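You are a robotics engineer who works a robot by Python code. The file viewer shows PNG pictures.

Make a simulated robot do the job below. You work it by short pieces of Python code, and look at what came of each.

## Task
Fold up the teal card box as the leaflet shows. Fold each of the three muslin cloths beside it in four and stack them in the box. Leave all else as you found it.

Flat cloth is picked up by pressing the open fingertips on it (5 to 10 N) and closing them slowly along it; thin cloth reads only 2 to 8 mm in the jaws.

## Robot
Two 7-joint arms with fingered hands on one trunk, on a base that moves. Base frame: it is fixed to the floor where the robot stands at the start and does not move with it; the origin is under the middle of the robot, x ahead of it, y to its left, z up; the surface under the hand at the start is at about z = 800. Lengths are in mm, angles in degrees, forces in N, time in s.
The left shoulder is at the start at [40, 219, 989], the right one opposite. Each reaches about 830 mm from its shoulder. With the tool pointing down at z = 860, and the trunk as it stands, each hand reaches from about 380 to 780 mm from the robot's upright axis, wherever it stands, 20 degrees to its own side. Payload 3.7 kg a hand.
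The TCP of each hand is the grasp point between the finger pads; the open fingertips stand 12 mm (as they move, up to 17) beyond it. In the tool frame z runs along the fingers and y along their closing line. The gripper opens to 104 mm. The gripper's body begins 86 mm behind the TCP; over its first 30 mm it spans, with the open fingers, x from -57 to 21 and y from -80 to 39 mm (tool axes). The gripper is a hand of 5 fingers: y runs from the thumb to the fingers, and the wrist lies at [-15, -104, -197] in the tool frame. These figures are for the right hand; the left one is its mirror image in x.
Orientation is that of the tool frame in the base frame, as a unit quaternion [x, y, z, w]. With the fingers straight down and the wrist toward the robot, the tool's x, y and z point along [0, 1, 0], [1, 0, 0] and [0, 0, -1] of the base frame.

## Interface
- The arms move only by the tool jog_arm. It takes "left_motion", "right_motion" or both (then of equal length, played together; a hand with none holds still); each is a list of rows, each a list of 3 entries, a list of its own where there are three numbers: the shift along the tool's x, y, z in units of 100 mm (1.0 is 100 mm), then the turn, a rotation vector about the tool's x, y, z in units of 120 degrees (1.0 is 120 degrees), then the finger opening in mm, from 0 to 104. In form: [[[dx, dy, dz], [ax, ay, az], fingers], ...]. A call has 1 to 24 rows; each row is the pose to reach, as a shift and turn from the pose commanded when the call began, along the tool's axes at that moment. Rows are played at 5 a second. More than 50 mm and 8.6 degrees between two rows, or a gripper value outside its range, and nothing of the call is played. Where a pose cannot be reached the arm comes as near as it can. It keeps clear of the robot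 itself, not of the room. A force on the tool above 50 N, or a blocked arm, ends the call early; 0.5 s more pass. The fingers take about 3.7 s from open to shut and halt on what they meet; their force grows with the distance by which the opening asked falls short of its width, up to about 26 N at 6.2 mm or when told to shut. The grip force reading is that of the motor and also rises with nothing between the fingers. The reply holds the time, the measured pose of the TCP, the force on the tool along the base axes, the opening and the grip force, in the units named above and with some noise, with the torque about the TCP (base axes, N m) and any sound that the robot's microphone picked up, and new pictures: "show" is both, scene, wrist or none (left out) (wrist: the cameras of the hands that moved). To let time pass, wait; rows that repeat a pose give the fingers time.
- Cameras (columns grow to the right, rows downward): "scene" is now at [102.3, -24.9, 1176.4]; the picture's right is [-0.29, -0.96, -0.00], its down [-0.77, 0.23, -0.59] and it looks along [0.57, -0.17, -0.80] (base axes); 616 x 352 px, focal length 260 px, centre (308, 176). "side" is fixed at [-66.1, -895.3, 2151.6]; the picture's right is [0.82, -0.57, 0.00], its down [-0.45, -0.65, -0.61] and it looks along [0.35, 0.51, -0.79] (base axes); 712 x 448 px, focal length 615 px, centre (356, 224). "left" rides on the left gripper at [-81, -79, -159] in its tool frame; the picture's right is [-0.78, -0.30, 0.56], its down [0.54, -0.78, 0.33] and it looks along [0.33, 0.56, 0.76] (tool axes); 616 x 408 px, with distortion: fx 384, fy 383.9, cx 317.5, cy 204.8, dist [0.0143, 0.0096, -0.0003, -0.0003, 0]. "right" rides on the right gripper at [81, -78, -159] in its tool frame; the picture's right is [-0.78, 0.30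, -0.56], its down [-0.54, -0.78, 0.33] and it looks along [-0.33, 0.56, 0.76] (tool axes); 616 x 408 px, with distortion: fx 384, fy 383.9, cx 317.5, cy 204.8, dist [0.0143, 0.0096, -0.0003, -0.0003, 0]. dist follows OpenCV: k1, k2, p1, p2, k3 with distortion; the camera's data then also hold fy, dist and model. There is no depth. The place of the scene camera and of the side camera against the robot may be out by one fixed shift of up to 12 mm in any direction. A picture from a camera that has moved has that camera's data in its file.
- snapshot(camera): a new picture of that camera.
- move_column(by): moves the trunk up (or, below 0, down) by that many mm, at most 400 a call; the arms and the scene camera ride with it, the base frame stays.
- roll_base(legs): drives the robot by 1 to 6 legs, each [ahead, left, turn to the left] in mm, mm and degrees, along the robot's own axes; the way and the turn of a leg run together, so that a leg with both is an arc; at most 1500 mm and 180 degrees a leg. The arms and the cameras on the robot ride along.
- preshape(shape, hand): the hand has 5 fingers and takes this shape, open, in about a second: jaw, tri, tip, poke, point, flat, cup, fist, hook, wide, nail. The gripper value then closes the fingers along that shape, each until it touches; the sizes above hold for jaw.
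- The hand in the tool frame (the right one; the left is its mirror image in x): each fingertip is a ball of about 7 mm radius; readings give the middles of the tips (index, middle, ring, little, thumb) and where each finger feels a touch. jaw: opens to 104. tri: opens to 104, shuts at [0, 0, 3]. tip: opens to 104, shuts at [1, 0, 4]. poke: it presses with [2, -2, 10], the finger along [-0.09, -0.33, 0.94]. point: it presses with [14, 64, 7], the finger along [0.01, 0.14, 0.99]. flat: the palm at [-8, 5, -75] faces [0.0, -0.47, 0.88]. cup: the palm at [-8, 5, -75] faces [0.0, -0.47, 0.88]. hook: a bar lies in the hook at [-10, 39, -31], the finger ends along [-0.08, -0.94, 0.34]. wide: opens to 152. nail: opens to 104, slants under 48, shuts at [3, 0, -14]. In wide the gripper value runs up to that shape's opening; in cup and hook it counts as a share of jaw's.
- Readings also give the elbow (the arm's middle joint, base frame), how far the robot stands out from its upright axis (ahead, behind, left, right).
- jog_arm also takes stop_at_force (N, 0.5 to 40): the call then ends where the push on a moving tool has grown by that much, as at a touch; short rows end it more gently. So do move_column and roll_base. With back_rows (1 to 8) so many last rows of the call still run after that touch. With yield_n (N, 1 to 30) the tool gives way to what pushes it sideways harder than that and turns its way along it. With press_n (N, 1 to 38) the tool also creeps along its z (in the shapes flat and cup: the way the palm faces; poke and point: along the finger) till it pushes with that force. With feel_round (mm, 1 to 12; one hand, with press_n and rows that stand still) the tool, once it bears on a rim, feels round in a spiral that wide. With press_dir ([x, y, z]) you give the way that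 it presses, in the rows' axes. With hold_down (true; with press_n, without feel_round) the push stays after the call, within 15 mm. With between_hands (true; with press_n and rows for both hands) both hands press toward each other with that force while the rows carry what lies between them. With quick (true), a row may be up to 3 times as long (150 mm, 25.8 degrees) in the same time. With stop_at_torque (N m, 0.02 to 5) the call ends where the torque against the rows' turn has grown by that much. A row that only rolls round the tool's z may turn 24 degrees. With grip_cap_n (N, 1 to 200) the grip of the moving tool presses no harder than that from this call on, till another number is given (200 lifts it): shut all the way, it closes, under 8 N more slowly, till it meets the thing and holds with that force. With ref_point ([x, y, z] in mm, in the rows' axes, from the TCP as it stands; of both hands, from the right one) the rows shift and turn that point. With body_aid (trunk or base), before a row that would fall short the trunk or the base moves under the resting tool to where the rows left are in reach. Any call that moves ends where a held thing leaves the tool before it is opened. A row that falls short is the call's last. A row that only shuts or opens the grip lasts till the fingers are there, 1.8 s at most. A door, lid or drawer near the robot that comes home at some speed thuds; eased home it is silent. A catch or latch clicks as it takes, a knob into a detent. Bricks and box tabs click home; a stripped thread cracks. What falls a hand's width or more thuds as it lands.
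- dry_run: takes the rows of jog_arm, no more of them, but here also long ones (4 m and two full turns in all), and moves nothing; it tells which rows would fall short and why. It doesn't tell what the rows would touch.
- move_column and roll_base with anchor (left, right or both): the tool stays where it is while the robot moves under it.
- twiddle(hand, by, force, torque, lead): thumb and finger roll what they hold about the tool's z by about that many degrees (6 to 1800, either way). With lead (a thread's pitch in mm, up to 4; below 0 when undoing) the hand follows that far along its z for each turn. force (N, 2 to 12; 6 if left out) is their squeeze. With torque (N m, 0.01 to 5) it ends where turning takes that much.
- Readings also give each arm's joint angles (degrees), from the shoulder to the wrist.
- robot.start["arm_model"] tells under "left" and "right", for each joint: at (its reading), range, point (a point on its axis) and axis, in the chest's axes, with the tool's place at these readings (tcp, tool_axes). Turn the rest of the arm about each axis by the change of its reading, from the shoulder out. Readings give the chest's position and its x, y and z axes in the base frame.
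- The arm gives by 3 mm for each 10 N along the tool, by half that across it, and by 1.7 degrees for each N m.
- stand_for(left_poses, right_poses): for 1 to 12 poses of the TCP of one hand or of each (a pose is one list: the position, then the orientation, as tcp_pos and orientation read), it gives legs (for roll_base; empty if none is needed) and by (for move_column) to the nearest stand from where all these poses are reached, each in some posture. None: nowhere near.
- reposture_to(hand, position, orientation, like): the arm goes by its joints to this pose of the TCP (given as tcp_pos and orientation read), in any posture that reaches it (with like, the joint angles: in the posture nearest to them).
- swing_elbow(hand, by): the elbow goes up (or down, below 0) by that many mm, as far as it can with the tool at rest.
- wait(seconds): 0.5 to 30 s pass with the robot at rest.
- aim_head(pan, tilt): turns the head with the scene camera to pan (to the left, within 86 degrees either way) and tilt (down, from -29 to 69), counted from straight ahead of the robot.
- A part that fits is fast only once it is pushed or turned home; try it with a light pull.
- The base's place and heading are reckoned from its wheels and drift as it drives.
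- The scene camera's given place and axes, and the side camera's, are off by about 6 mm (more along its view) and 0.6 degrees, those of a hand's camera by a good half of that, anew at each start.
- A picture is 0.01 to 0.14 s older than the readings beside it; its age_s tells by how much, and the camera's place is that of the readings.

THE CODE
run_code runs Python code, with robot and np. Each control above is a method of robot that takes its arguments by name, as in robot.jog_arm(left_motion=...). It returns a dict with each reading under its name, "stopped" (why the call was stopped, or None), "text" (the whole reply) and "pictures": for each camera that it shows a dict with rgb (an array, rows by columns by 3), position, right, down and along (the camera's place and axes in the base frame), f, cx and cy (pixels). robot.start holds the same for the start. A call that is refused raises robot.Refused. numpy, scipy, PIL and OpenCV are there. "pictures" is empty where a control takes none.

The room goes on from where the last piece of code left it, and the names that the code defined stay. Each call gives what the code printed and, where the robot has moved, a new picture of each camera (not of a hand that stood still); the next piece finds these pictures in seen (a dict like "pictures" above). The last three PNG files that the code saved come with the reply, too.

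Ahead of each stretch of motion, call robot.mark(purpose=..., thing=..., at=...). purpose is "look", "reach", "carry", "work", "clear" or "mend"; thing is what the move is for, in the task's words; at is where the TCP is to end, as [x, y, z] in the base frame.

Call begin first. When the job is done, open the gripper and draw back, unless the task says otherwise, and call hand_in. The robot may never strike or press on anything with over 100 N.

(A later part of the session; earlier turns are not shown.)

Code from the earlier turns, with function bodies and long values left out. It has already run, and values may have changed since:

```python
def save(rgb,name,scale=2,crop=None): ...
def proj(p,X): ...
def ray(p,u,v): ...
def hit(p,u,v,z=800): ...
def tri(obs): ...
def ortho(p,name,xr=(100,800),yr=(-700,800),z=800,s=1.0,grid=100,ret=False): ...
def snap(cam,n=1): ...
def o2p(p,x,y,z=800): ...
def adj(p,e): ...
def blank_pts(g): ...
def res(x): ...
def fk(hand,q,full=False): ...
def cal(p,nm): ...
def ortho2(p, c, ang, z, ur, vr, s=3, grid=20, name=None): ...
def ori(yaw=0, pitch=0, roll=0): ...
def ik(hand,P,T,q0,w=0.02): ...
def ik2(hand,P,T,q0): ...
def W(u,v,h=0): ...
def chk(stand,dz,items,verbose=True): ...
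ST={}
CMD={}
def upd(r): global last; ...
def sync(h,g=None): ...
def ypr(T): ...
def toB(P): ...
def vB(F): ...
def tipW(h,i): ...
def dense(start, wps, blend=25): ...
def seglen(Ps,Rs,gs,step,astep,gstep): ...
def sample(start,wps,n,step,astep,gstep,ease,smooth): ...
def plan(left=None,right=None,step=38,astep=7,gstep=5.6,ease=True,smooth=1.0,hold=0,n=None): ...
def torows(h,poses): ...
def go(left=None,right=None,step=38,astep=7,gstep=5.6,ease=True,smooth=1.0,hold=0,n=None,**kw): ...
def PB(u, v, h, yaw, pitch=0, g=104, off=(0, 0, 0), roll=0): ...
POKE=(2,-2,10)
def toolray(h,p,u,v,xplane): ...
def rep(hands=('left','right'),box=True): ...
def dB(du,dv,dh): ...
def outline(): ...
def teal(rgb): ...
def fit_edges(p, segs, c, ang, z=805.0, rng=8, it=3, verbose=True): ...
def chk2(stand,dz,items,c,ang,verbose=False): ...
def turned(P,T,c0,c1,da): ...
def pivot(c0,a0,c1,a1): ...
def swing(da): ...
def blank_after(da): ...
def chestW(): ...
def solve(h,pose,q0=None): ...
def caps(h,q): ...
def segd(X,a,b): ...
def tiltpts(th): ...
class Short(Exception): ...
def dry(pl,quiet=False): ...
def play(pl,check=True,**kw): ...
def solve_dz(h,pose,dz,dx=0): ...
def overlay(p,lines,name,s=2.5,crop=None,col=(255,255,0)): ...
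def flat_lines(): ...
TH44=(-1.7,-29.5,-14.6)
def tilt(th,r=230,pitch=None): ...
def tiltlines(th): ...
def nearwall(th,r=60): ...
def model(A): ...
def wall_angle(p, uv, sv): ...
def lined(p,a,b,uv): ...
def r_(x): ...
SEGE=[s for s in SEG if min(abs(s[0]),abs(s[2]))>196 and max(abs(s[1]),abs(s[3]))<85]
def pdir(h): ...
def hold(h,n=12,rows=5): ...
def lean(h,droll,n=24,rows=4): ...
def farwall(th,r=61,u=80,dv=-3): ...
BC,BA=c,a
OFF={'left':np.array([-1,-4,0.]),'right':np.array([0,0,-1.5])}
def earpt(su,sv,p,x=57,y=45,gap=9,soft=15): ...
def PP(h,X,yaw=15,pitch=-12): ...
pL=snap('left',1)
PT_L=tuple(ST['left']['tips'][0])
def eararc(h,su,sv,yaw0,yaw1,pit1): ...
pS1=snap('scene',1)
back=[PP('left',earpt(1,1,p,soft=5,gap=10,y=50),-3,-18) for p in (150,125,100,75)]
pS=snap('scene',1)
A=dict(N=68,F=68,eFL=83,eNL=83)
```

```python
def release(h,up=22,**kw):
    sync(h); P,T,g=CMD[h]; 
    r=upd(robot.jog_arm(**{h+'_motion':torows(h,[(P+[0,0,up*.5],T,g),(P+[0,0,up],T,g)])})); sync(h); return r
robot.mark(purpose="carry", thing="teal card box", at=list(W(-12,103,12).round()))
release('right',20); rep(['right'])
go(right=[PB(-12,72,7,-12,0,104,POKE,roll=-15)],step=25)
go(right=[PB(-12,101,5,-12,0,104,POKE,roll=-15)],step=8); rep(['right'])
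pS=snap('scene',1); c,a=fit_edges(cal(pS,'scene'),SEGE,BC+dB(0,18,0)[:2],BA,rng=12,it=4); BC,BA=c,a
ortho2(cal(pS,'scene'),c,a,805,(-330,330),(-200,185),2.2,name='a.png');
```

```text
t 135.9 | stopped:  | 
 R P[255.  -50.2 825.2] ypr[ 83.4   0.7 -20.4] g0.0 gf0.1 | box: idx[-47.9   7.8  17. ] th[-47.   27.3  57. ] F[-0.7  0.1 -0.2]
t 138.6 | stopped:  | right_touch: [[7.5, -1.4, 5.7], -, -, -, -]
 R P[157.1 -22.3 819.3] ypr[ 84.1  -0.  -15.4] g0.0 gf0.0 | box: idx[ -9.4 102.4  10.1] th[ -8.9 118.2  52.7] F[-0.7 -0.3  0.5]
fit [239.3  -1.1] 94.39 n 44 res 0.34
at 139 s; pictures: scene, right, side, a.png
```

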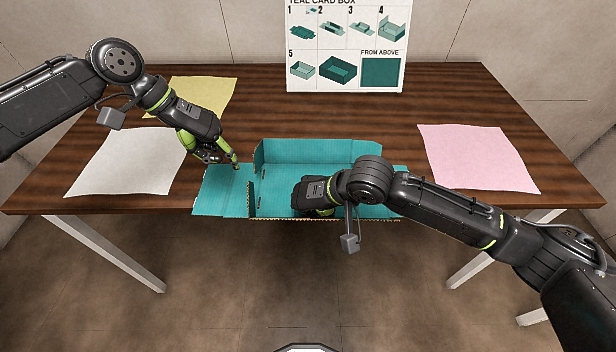

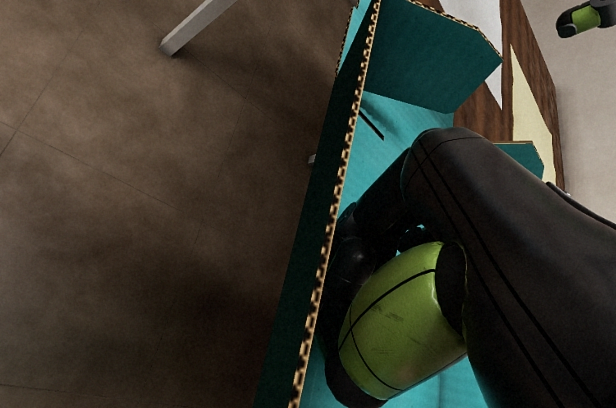

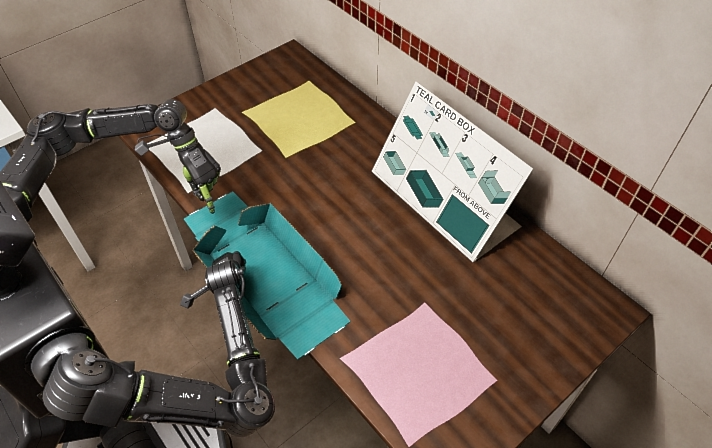

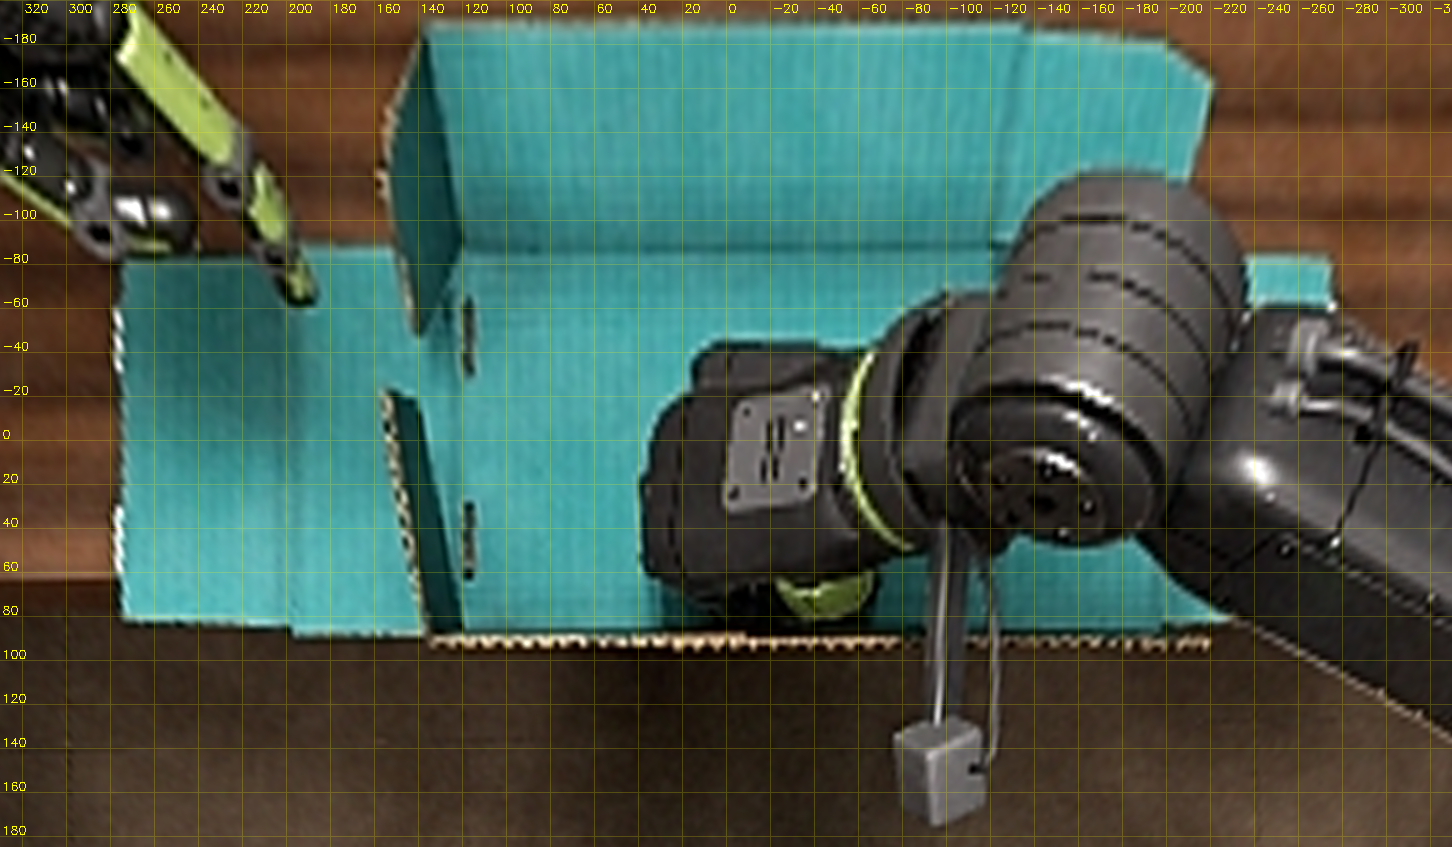

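```python
POKE_L=(-2,-2,10)
robot.mark(purpose="reach", thing="teal card box", at=list(W(38,0,10).round()))
upd(robot.preshape(shape='poke',hand='left')); sync('left',104); sync('right',104)
P,T,g=CMD['right']
go(right=[(P+dB(0,-22,14),T,104),(P+dB(-25,-45,100),T,104),PP('right',(-150,-60,125),30,-8),PP('right',(-181,-132,112),40,-8)],
   left=[PB(170,20,125,-170,0,104,POKE_L),PB(55,0,115,-168,0,104,POKE_L),PB(40,0,70,-168,0,104,POKE_L),PB(38,0,10,-168,0,104,POKE_L)],step=32,smooth=0.5); rep()
upd(robot.preshape(shape='point',hand='right')); sync('right',104); PT_R=tuple(ST['right']['tips'][0]); print(PT_R)
go(left=[PB(38,0,2,-168,0,104,POKE_L)],step=5); hold('left',12,5); rep()
pS=snap('scene',1); A=dict(N=54,F=68,eFL=83,eNL=83)
overlay(cal(pS,'scene'),model(A).values(),'a.png',5,(170,100,450,240))
```

```text
t 144.0 | stopped:  | 
 L P[239.5  34.3 825.1] ypr[-73.7  -0.1  -0.1] g0.0 gf0.1 | box: idx[33.9 -0.9 17.1] th[37.   3.8 61.9] F[ 0.1 -0.1 -0.1]
 R P[ 359.2 -232.6  921.2] ypr[54.8 -8.   0.3] g0.0 gf0.0 | box: idx[-239.2  -99.7  112.6] th[-234.3  -99.3  157.8] F[-0.5 -0.1  0.1]
(np.float64(14.1), np.float64(67.0), np.float64(-1.9))
t 147.6 | stopped:  | left_mean force: [0.5, -0.15, 7.68] / left_still pressing with: 12 / left_touch: [[-5.7, 1.2, 8.4], -, -, -, -] / right_mean force: [0.12, -0.53, 0.09]
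 L P[240.6  32.  813.3] ypr[-73.7   0.4   0.1] g0.0 gf0.1 | box: idx[35.  -0.   6.4] th[36.3  3.2 49.2] F[-0.  -0.6 11.8]
 R P[ 358.7 -232.7  921.2] ypr[54.8 -8.   0.3] g96.1 gf0.0 | box: idx[-182.5 -130.2  107.3] th[-203.1 -110.5  138.5] F[-0.4  0.   0.2]
at 148 s; pictures: scene, right, left, side, a.png
```

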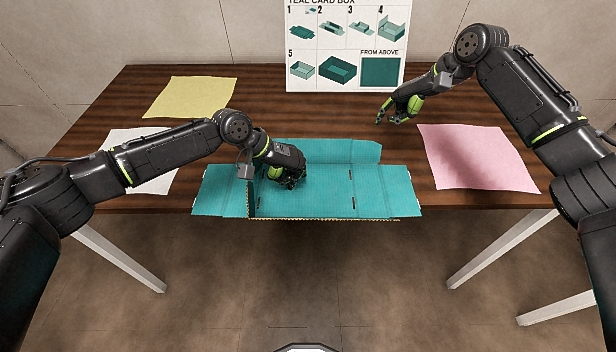

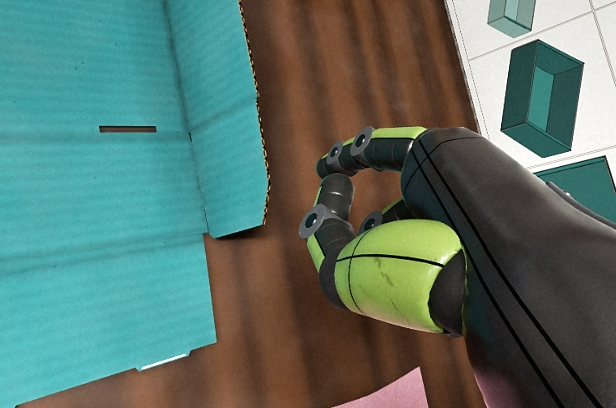

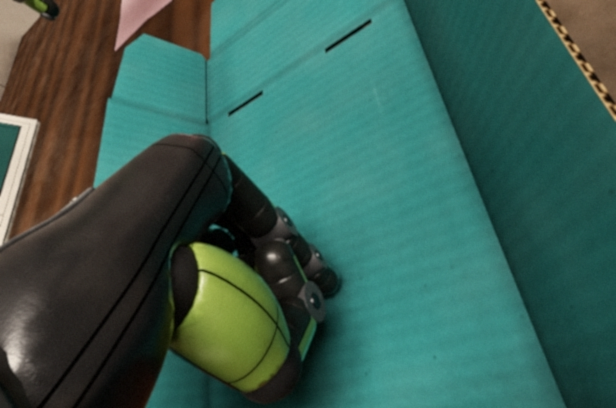

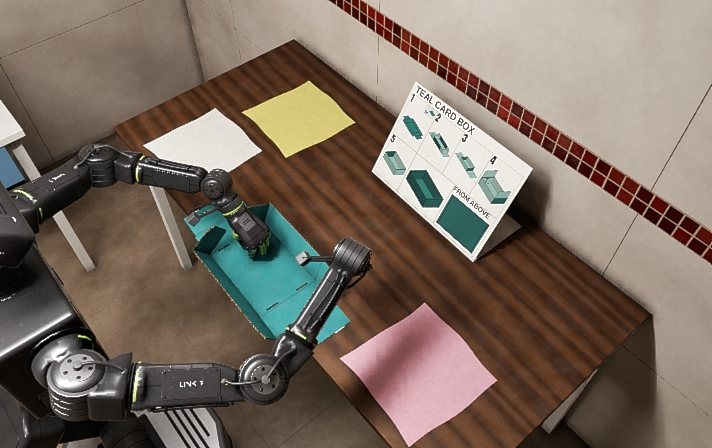

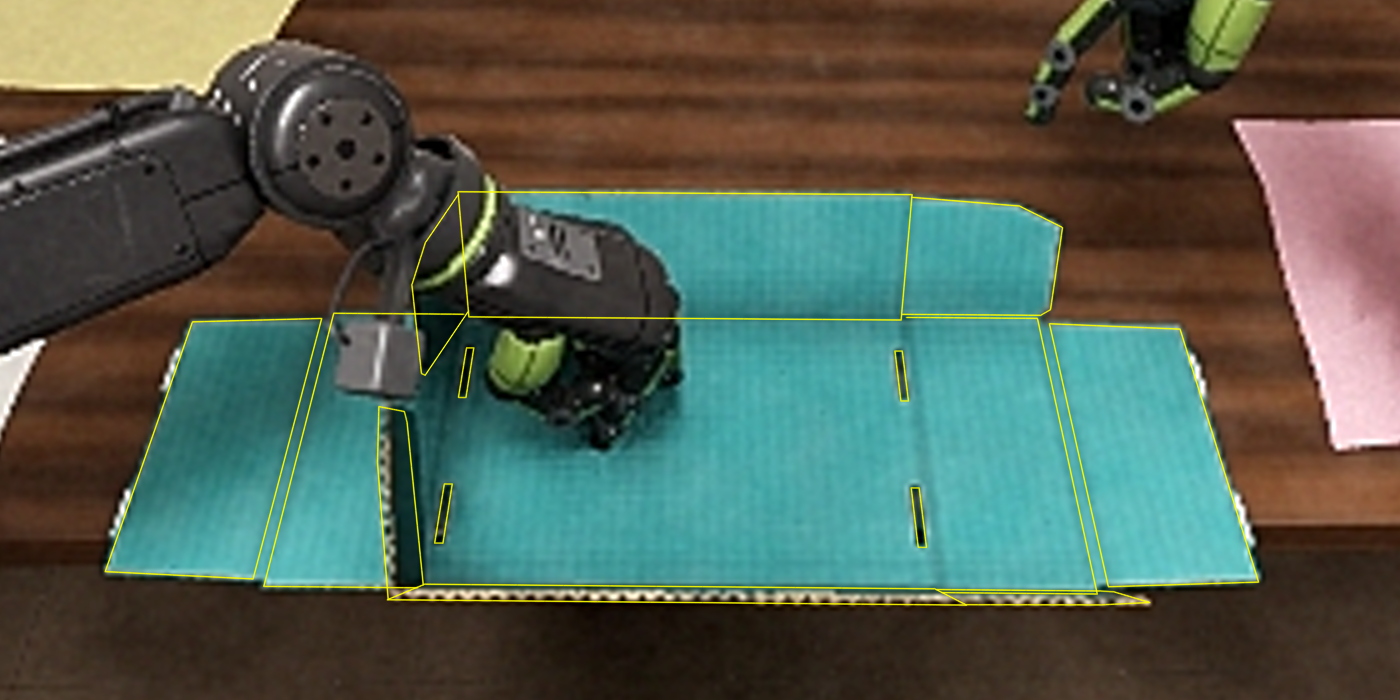

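```python
PT_R=(14,64,-1)
robot.mark(purpose="work", thing="teal card box", at=list(PP('right',earpt(-1,-1,165))[0].round()))
wp=[PP('right',(-180,-131,80),40,-8),PP('right',(-178,-127,50),40,-8)]
arc=[PP('right',earpt(-1,-1,0,soft=0),38,-8)]+[PP('right',earpt(-1,-1,p,soft=12 if p<90 else 5),max(18,36-p*0.15),-10) for p in range(15,166,10)]
go(right=wp+arc,step=18,smooth=0.3); rep(['right'])
robot.mark(purpose="reach", thing="teal card box", at=list(PP('right',(-178,142,40))[0].round()))
back=[PP('right',earpt(-1,-1,p,soft=5,gap=10),18,-10) for p in (150,125,100,75)]
go(right=back+[PP('right',(-172,-20,80),16,-10),PP('right',(-182,80,94),14,-10),PP('right',(-182,146,80),12,-10),PP('right',(-178,144,42),12,-10)],step=32,smooth=0.4); rep(['right'])
pS=snap('scene',1); A=dict(N=56,F=68,eFL=83,eNL=83,eFR=83)
overlay(cal(pS,'scene'),model(A).values(),'a.png',5,(170,100,450,240))
```

```text
t 151.8 | stopped:  | left_still pressing with: 12 / left_touch: [[-4.4, 4.1, 10.3], -, -, -, -] / right_touch: [[9.2, 69.0, 5.0], -, -, -, -]
 R P[ 328.1 -128.   864.1] ypr[ 76.5 -10.   -0.1] g96.1 gf0.0 | box: idx[-69.5 -84.2  47.9] th[-94.9 -73.7  80.1] F[-0.5  0.4  0.6]
t 155.3 | stopped:  | left_still pressing with: 12 / left_touch: [[-4.8, 4.5, 10.6], -, -, -, -]
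 R P[ 114.7 -254.3  854.8] ypr[82.1 -9.9 -0.3] g96.1 gf0.1 | box: idx[-179.7  143.1   38.6] th[-205.2  152.6   70.8] F[-0.5 -0.1  0.3]
at 155 s; pictures: scene, right, side, a.png
```

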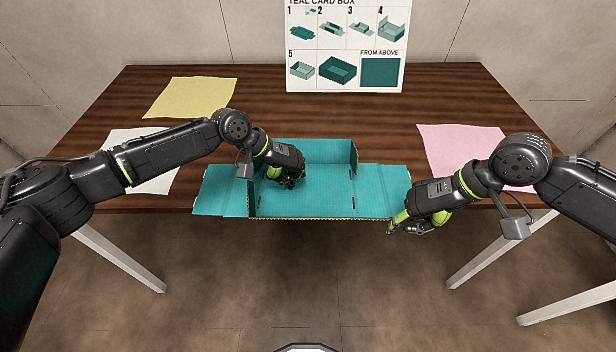

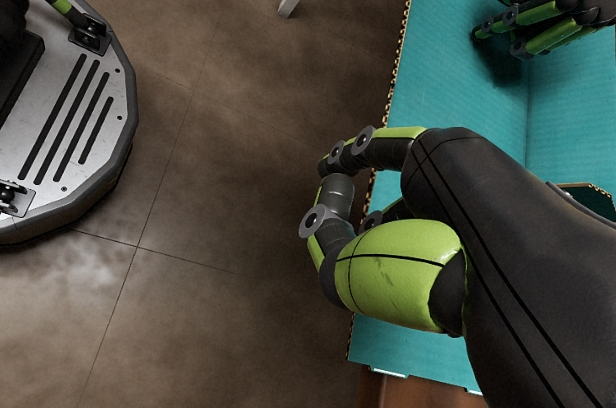

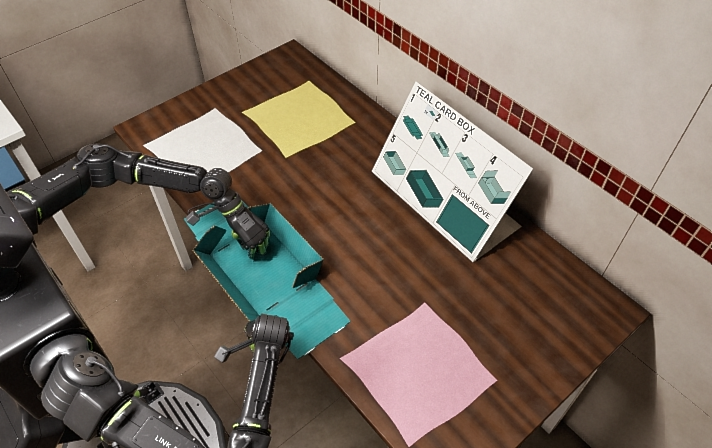

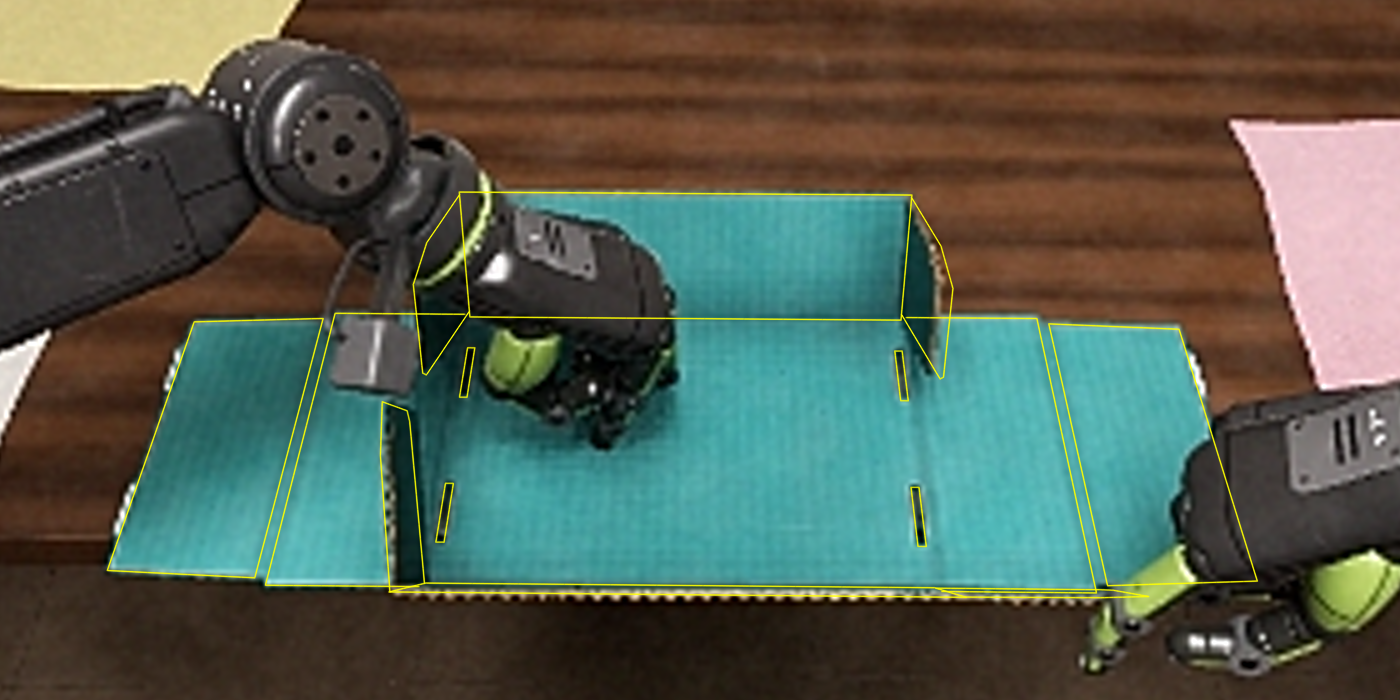

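```python
def earpt2(su,sv,p,ph,x=57,y=45,gap=9):
    ph=np.radians(ph); p=np.radians(p); d=np.array([0,sv*np.cos(ph),np.sin(ph)]); n=np.array([0,-sv*np.sin(ph),np.cos(ph)]); U=np.array([su,0,0.])
    return np.array([su*120.5,sv*86,0])+x*(U*np.cos(p)+n*np.sin(p))+y*d-gap*(-U*np.sin(p)+n*np.cos(p))
robot.mark(purpose="work", thing="teal card box", at=list(PP('right',earpt2(-1,1,160,72))[0].round()))
arc=[PP('right',earpt2(-1,1,0,62,y=48),12,-10)]+[PP('right',earpt2(-1,1,p,78 if p<90 else 74,y=48-(0 if p<90 else 8*(p-90)/70)),12-17*p/160,-10-12*p/160) for p in range(10,161,10)]
go(right=arc,step=17,smooth=0.3); rep(['right'])
robot.mark(purpose="clear", thing="teal card box", at=list(PP('right',(-150,60,110))[0].round()))
back=[PP('right',earpt2(-1,1,p,74,gap=10,y=42),-4,-20) for p in (140,120,100,75)]
go(right=back+[PP('right',(-172,62,62),0,-12)],step=28,smooth=0.4); rep(['right'])
pS=snap('scene',1); A=dict(N=66,F=68,eFL=83,eNL=83,eFR=88,eNR=85)
overlay(cal(pS,'scene'),model(A).values(),'a.png',5,(170,100,450,240))
```

```text
t 159.0 | stopped:  | left_still pressing with: 12 / left_touch: [[-4.6, 5.5, 10.9], -, -, -, -] / right_touch: [[18.6, 69.0, 5.9], -, -, -, -]
 R P[ 198.3 -132.1  872.2] ypr[ 99.3 -22.   -0.1] g0.0 gf0.1 | box: idx[-70.4  69.9  43.7] th[-90.5  70.9  80.5] F[-0.7 -0.7  0.7]
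t 161.2 | stopped:  | left_still pressing with: 12 / left_touch: [[-4.8, 6.0, 11.3], -, -, -, -]
 R P[ 208.7 -239.4  877.1] ypr[ 94.3 -12.4   0. ] g96.1 gf0.0 | box: idx[-174.1   62.9   58.6] th[-199.4   65.3   91.7] F[-0.5 -0.2  0. ]
at 161 s; pictures: scene, right, side, a.png
```

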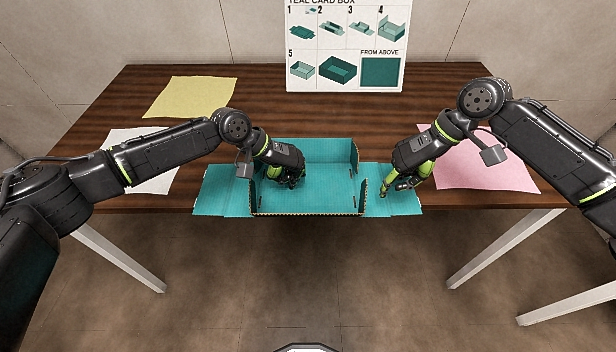

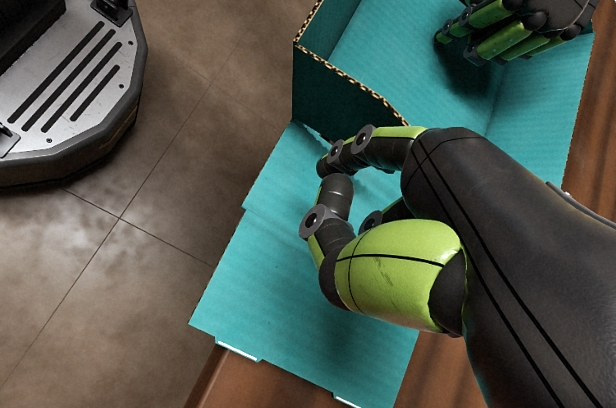

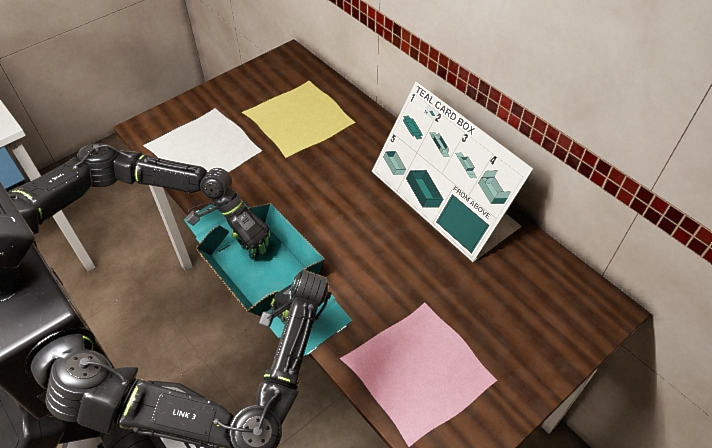

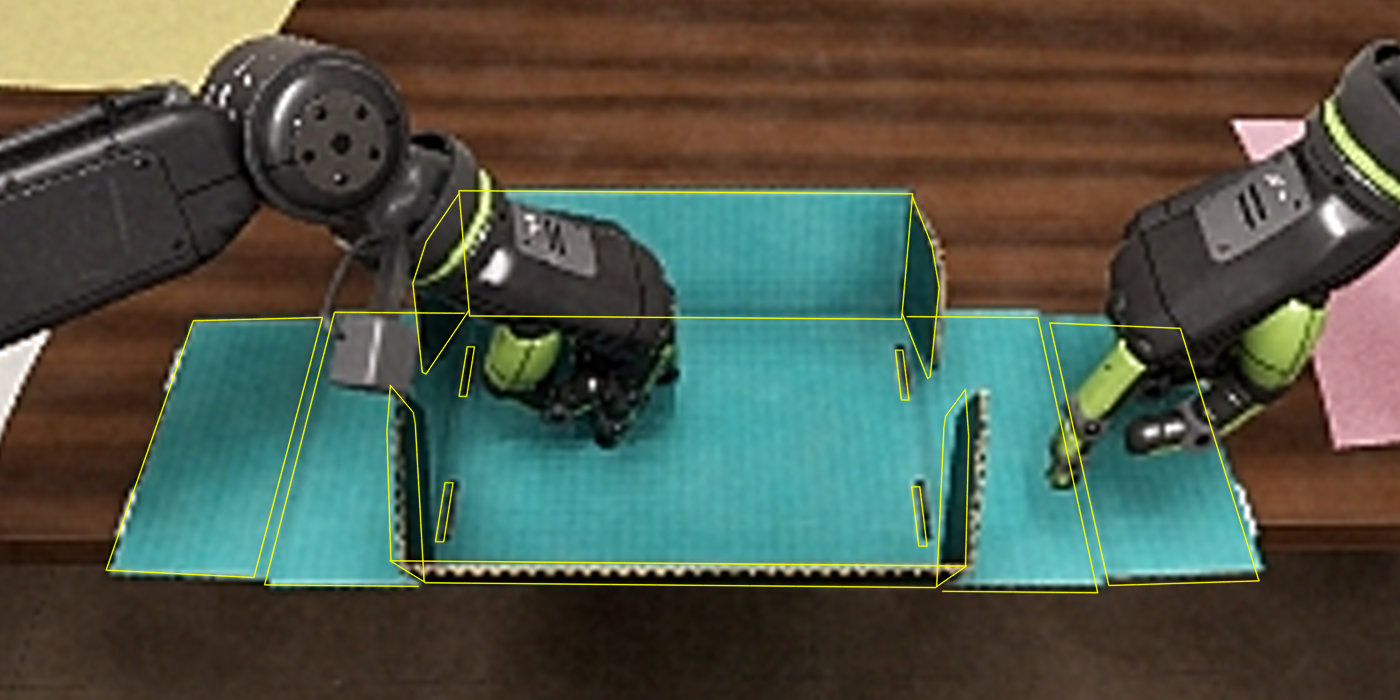

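```python
c,a=fit_edges(cal(pS,'scene'),SEGE,BC,BA,rng=8,it=4); BC,BA=c,a
TH44R=(1.7,-29.5,-14.6); IX44R=(1,29.1,-14)
def HK(h,u,v,hh,yaw,pitch,g=44):
    su=1 if h=='left' else -1
    return PB(su*u,v,hh,(-180+yaw) if h=='left' else -yaw,pitch,g,TH44 if h=='left' else TH44R)
robot.mark(purpose="reach", thing="teal card box", at=list(HK('right',282,94,-13,40,28)[0].round()))
upd(robot.preshape(shape='nail',hand='right')); sync('right',104)
P,T,g=CMD['right']
go(right=[HK('right',280,92,55,25,12,65),HK('right',284,98,22,38,26,44),HK('right',282,95,-13,40,28)],smooth=0.6); rep(); print(ST['right']['tips'][[0,4]])
pR=snap('right',1); A=dict(N=64,F=68,eFL=83,eNL=83,eFR=85,eNR=80); overlay(pR,list(model(A).values())+[[tipW('right',4)]],'a.png',2)
```

```text
fit [241.5  -3.2] 95.15 n 59 res 0.28
t 165.2 | stopped:  | left_still pressing with: 12 / left_touch: [[-4.3, 6.2, 11.1], -, -, -, -]
 L P[240.1  34.3 814.8] ypr[-73.6   0.2   0.1] g0.0 gf0.0 | box: idx[34.8 -0.8  6.5] th[40.1  5.3 50.9] F[ 3.9  0.3 12.2]
 R P[ 192.5 -266.2  792.9] ypr[54.9 28.2  0.3] g43.4 gf0.1 | box: idx[-243.4   61.8   13.6] th[-281.6   94.6  -13.2] F[-1.  -0.5 -0.2]
[[  1.1  27.7 -14.3]
 [  1.5 -29.3 -14.5]]
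at 165 s; pictures: scene, right, side, a.png
```

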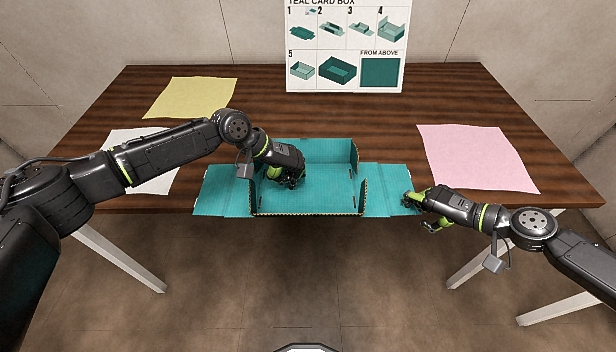

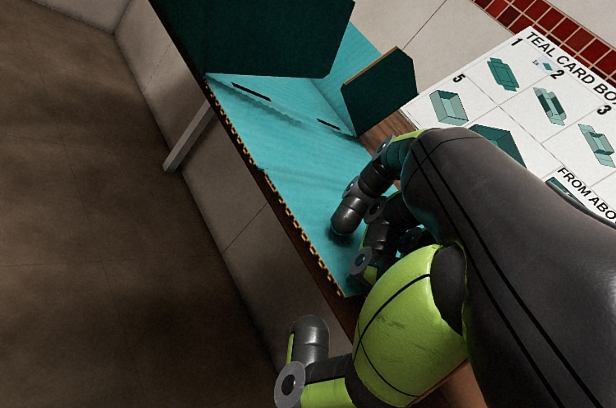

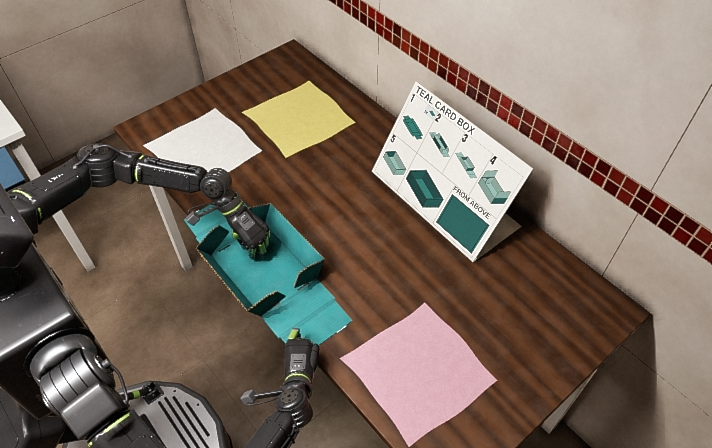

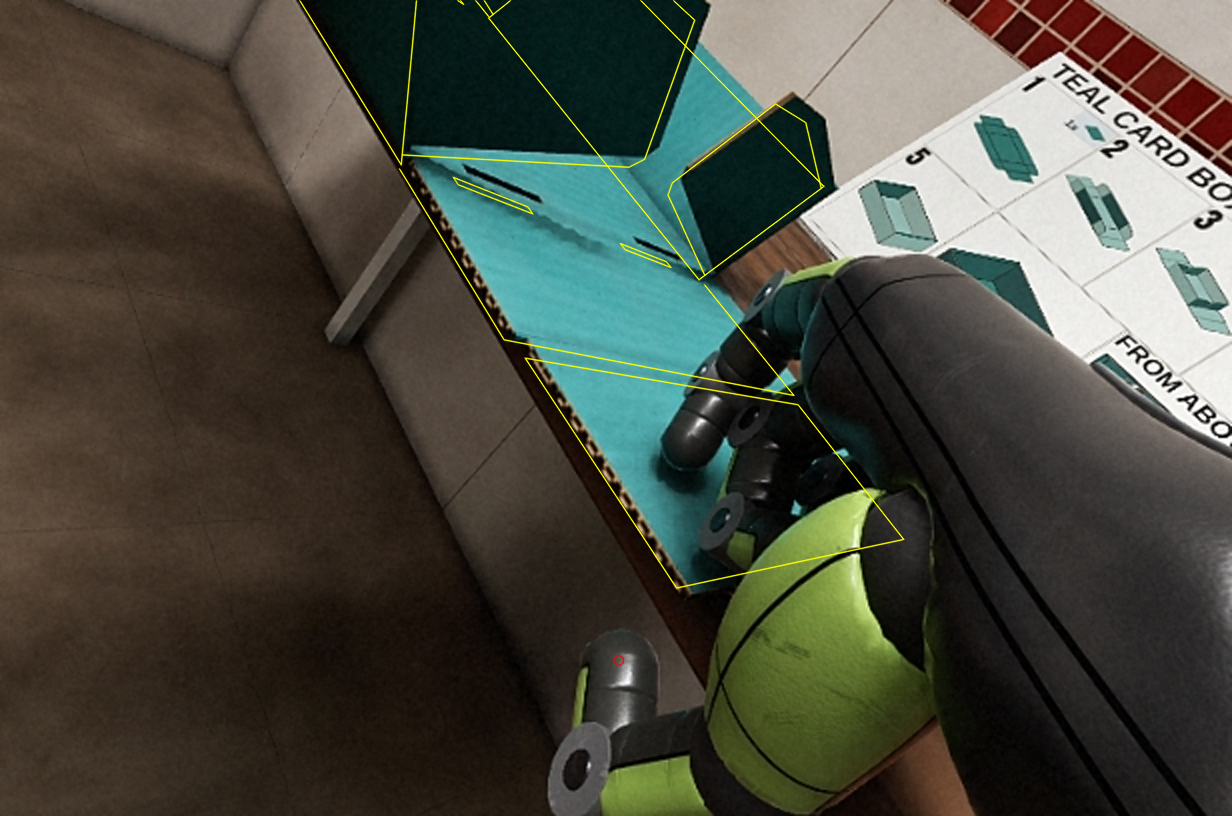

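```python
def endarc(h,th,r=133,v0=66,v1=42):
    t=np.radians(th); f=min(th,90)/90
    return HK(h,123.5+r*np.cos(t)+8.5*np.sin(t),v0+(v1-v0)*f,-1.5+r*np.sin(t)-8.5*np.cos(t),40-30*f,28-14*f)
robot.mark(purpose="work", thing="teal card box", at=list(endarc('right',95)[0].round()))
go(right=[HK('right',268,78,-13,40,28),HK('right',257,66,-13,40,28)]+[endarc('right',t) for t in range(3,46,6)],step=17,smooth=0.3); rep()
go(right=[endarc('right',t) for t in range(51,97,5)],step=20,smooth=0); rep()
pS=snap('scene',1); pL=snap('left',1); A=dict(N=64,F=68,eFL=83,eNL=83,eFR=90,eNR=90,oR=88,iR=15)
overlay(cal(pS,'scene'),model(A).values(),'a.png',5,(170,80,450,240)); overlay(cal(pL,'left'),model(A).values(),'b.png',2)
```

```text
t 167.7 | stopped:  | left_still pressing with: 12 / left_touch: [[-5.5, 7.4, 10.8], -, -, -, -] / right_touch: [-, -, -, -, [4.6, -24.0, -15.9]]
 L P[241.4  34.4 814.9] ypr[-73.6   0.3   0.3] g0.0 gf0.1 | box: idx[35.4 -2.1  5.7] th[40.1  4.2 50.9] F[ 4.  -1.9 11.7]
 R P[ 221.1 -200.7  888.8] ypr[70.  21.3  0. ] g44.2 gf0.0 | box: idx[-174.3   30.1  107.5] th[-223.6   53.9   87. ] F[-1.7  0.4 -1.6]
t 169.6 | stopped:  | left_still pressing with: 12 / left_touch: [[-4.3, 7.1, 11.1], -, -, -, -] / right_touch: [-, -, -, -, [6.4, -25.0, -8.1]]
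 L P[241.4  34.5 814.9] ypr[-73.6   0.4   0.2] g0.0 gf0.2 | box: idx[34.8 -1.2  5.7] th[40.3  4.1 51. ] F[ 3.8 -1.5 12. ]
 R P[214.8 -93.1 930.8] ypr[85.  14.5 -0.1] g44.2 gf0.3 | box: idx[-62.6  31.9 146.7] th[-119.7   41.7  132.8] F[-2.1 -0.2 -0.4]
at 170 s; pictures: scene, right, side, a.png, b.png
```

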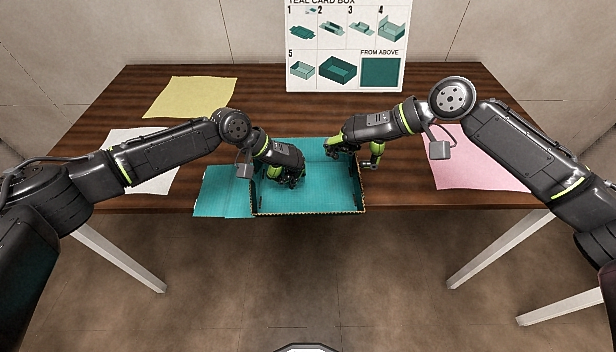

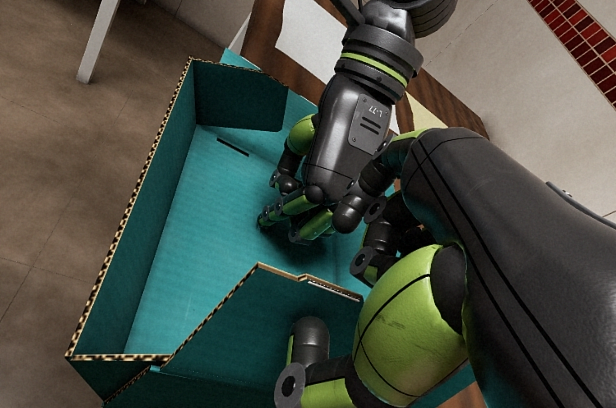

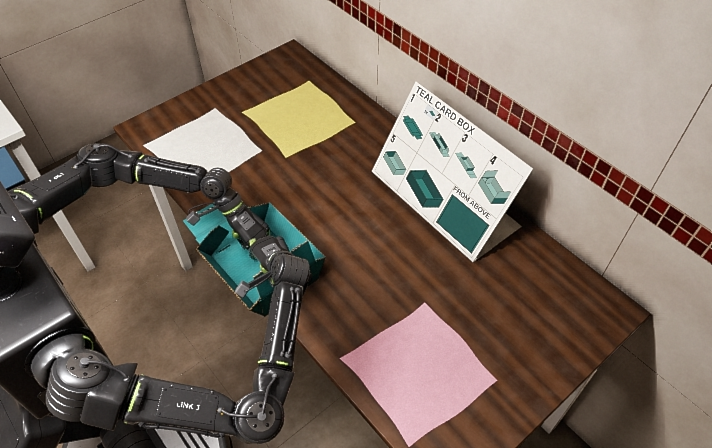

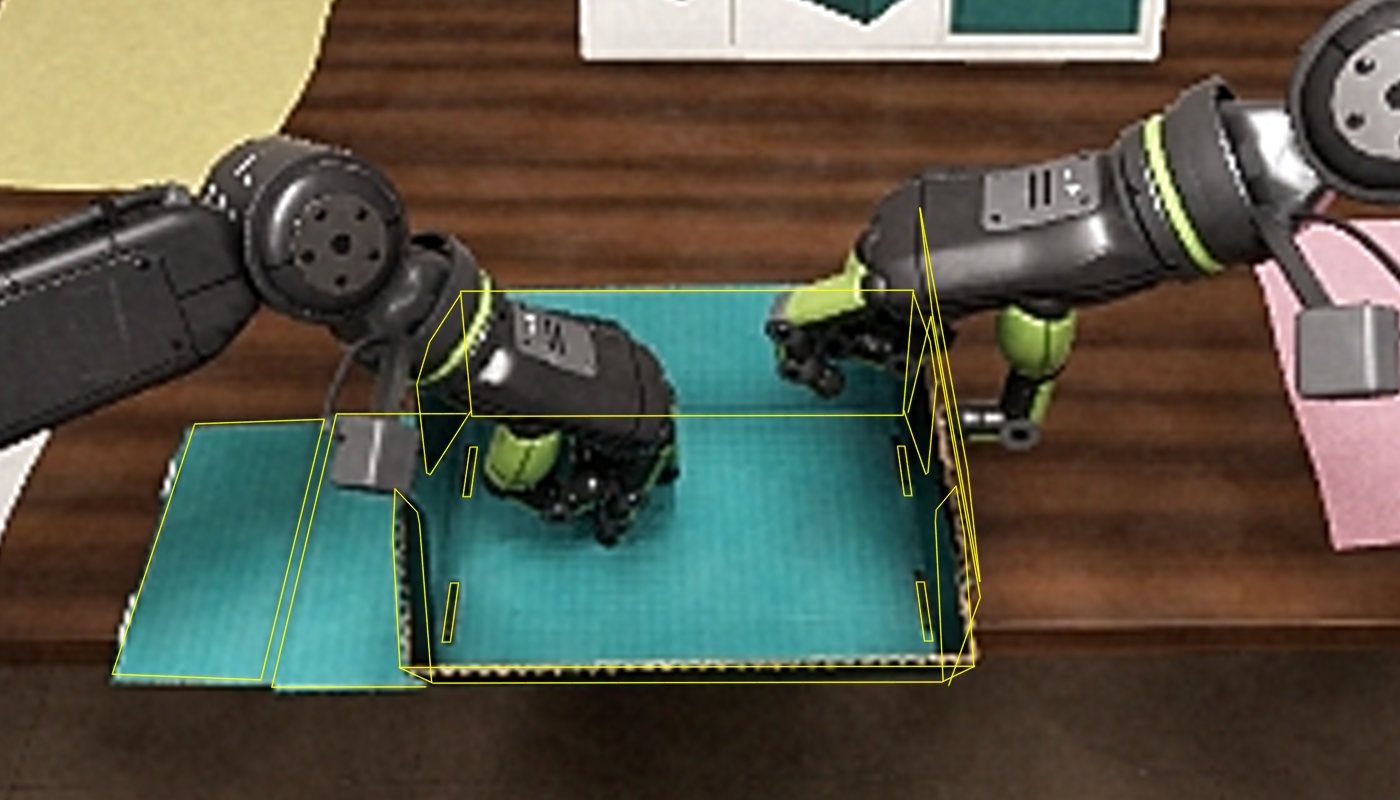

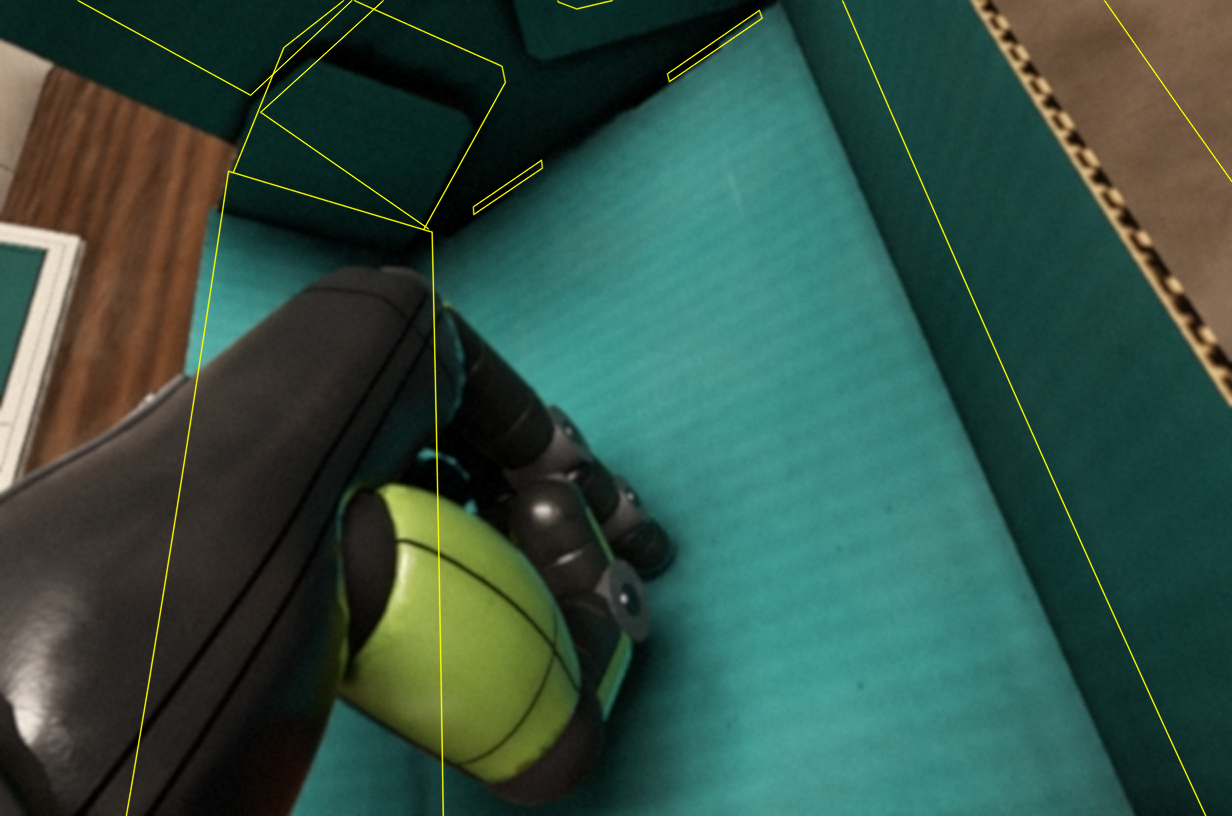

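```python
robot.mark(purpose="clear", thing="teal card box", at=list(HK('right',195,42,175,10,8)[0].round()))
go(right=[endarc('right',t) for t in (88,78,68)]+[HK('right',203,42,135,10,12),HK('right',195,40,178,10,6)],step=28,smooth=0.4); rep(['right'])
pS=snap('scene',1); pR=snap('right',1); A=dict(N=64,F=66,eFL=83,eNL=83,eFR=85,eNR=82,oR=60,iR=0)
SEGL=[s for s in SEGE if s[0]>0]
overlay(cal(pS,'scene'),model(A).values(),'a.png',5,(170,80,450,240)); overlay(pR,model(A).values(),'b.png',2)
```

```text
t 171.3 | stopped:  | left_still pressing with: 12 / left_touch: [[-4.4, 7.0, 11.5], -, -, -, -]
 R P[ 223.4 -171.1  972.2] ypr[85.   6.2 -0.1] g44.4 gf0.2 | box: idx[-138.4   29.8  184.4] th[-196.8   40.   178.9] F[-0.8 -0.1 -0.2]
at 171 s; pictures: scene, right, side, a.png, b.png
```

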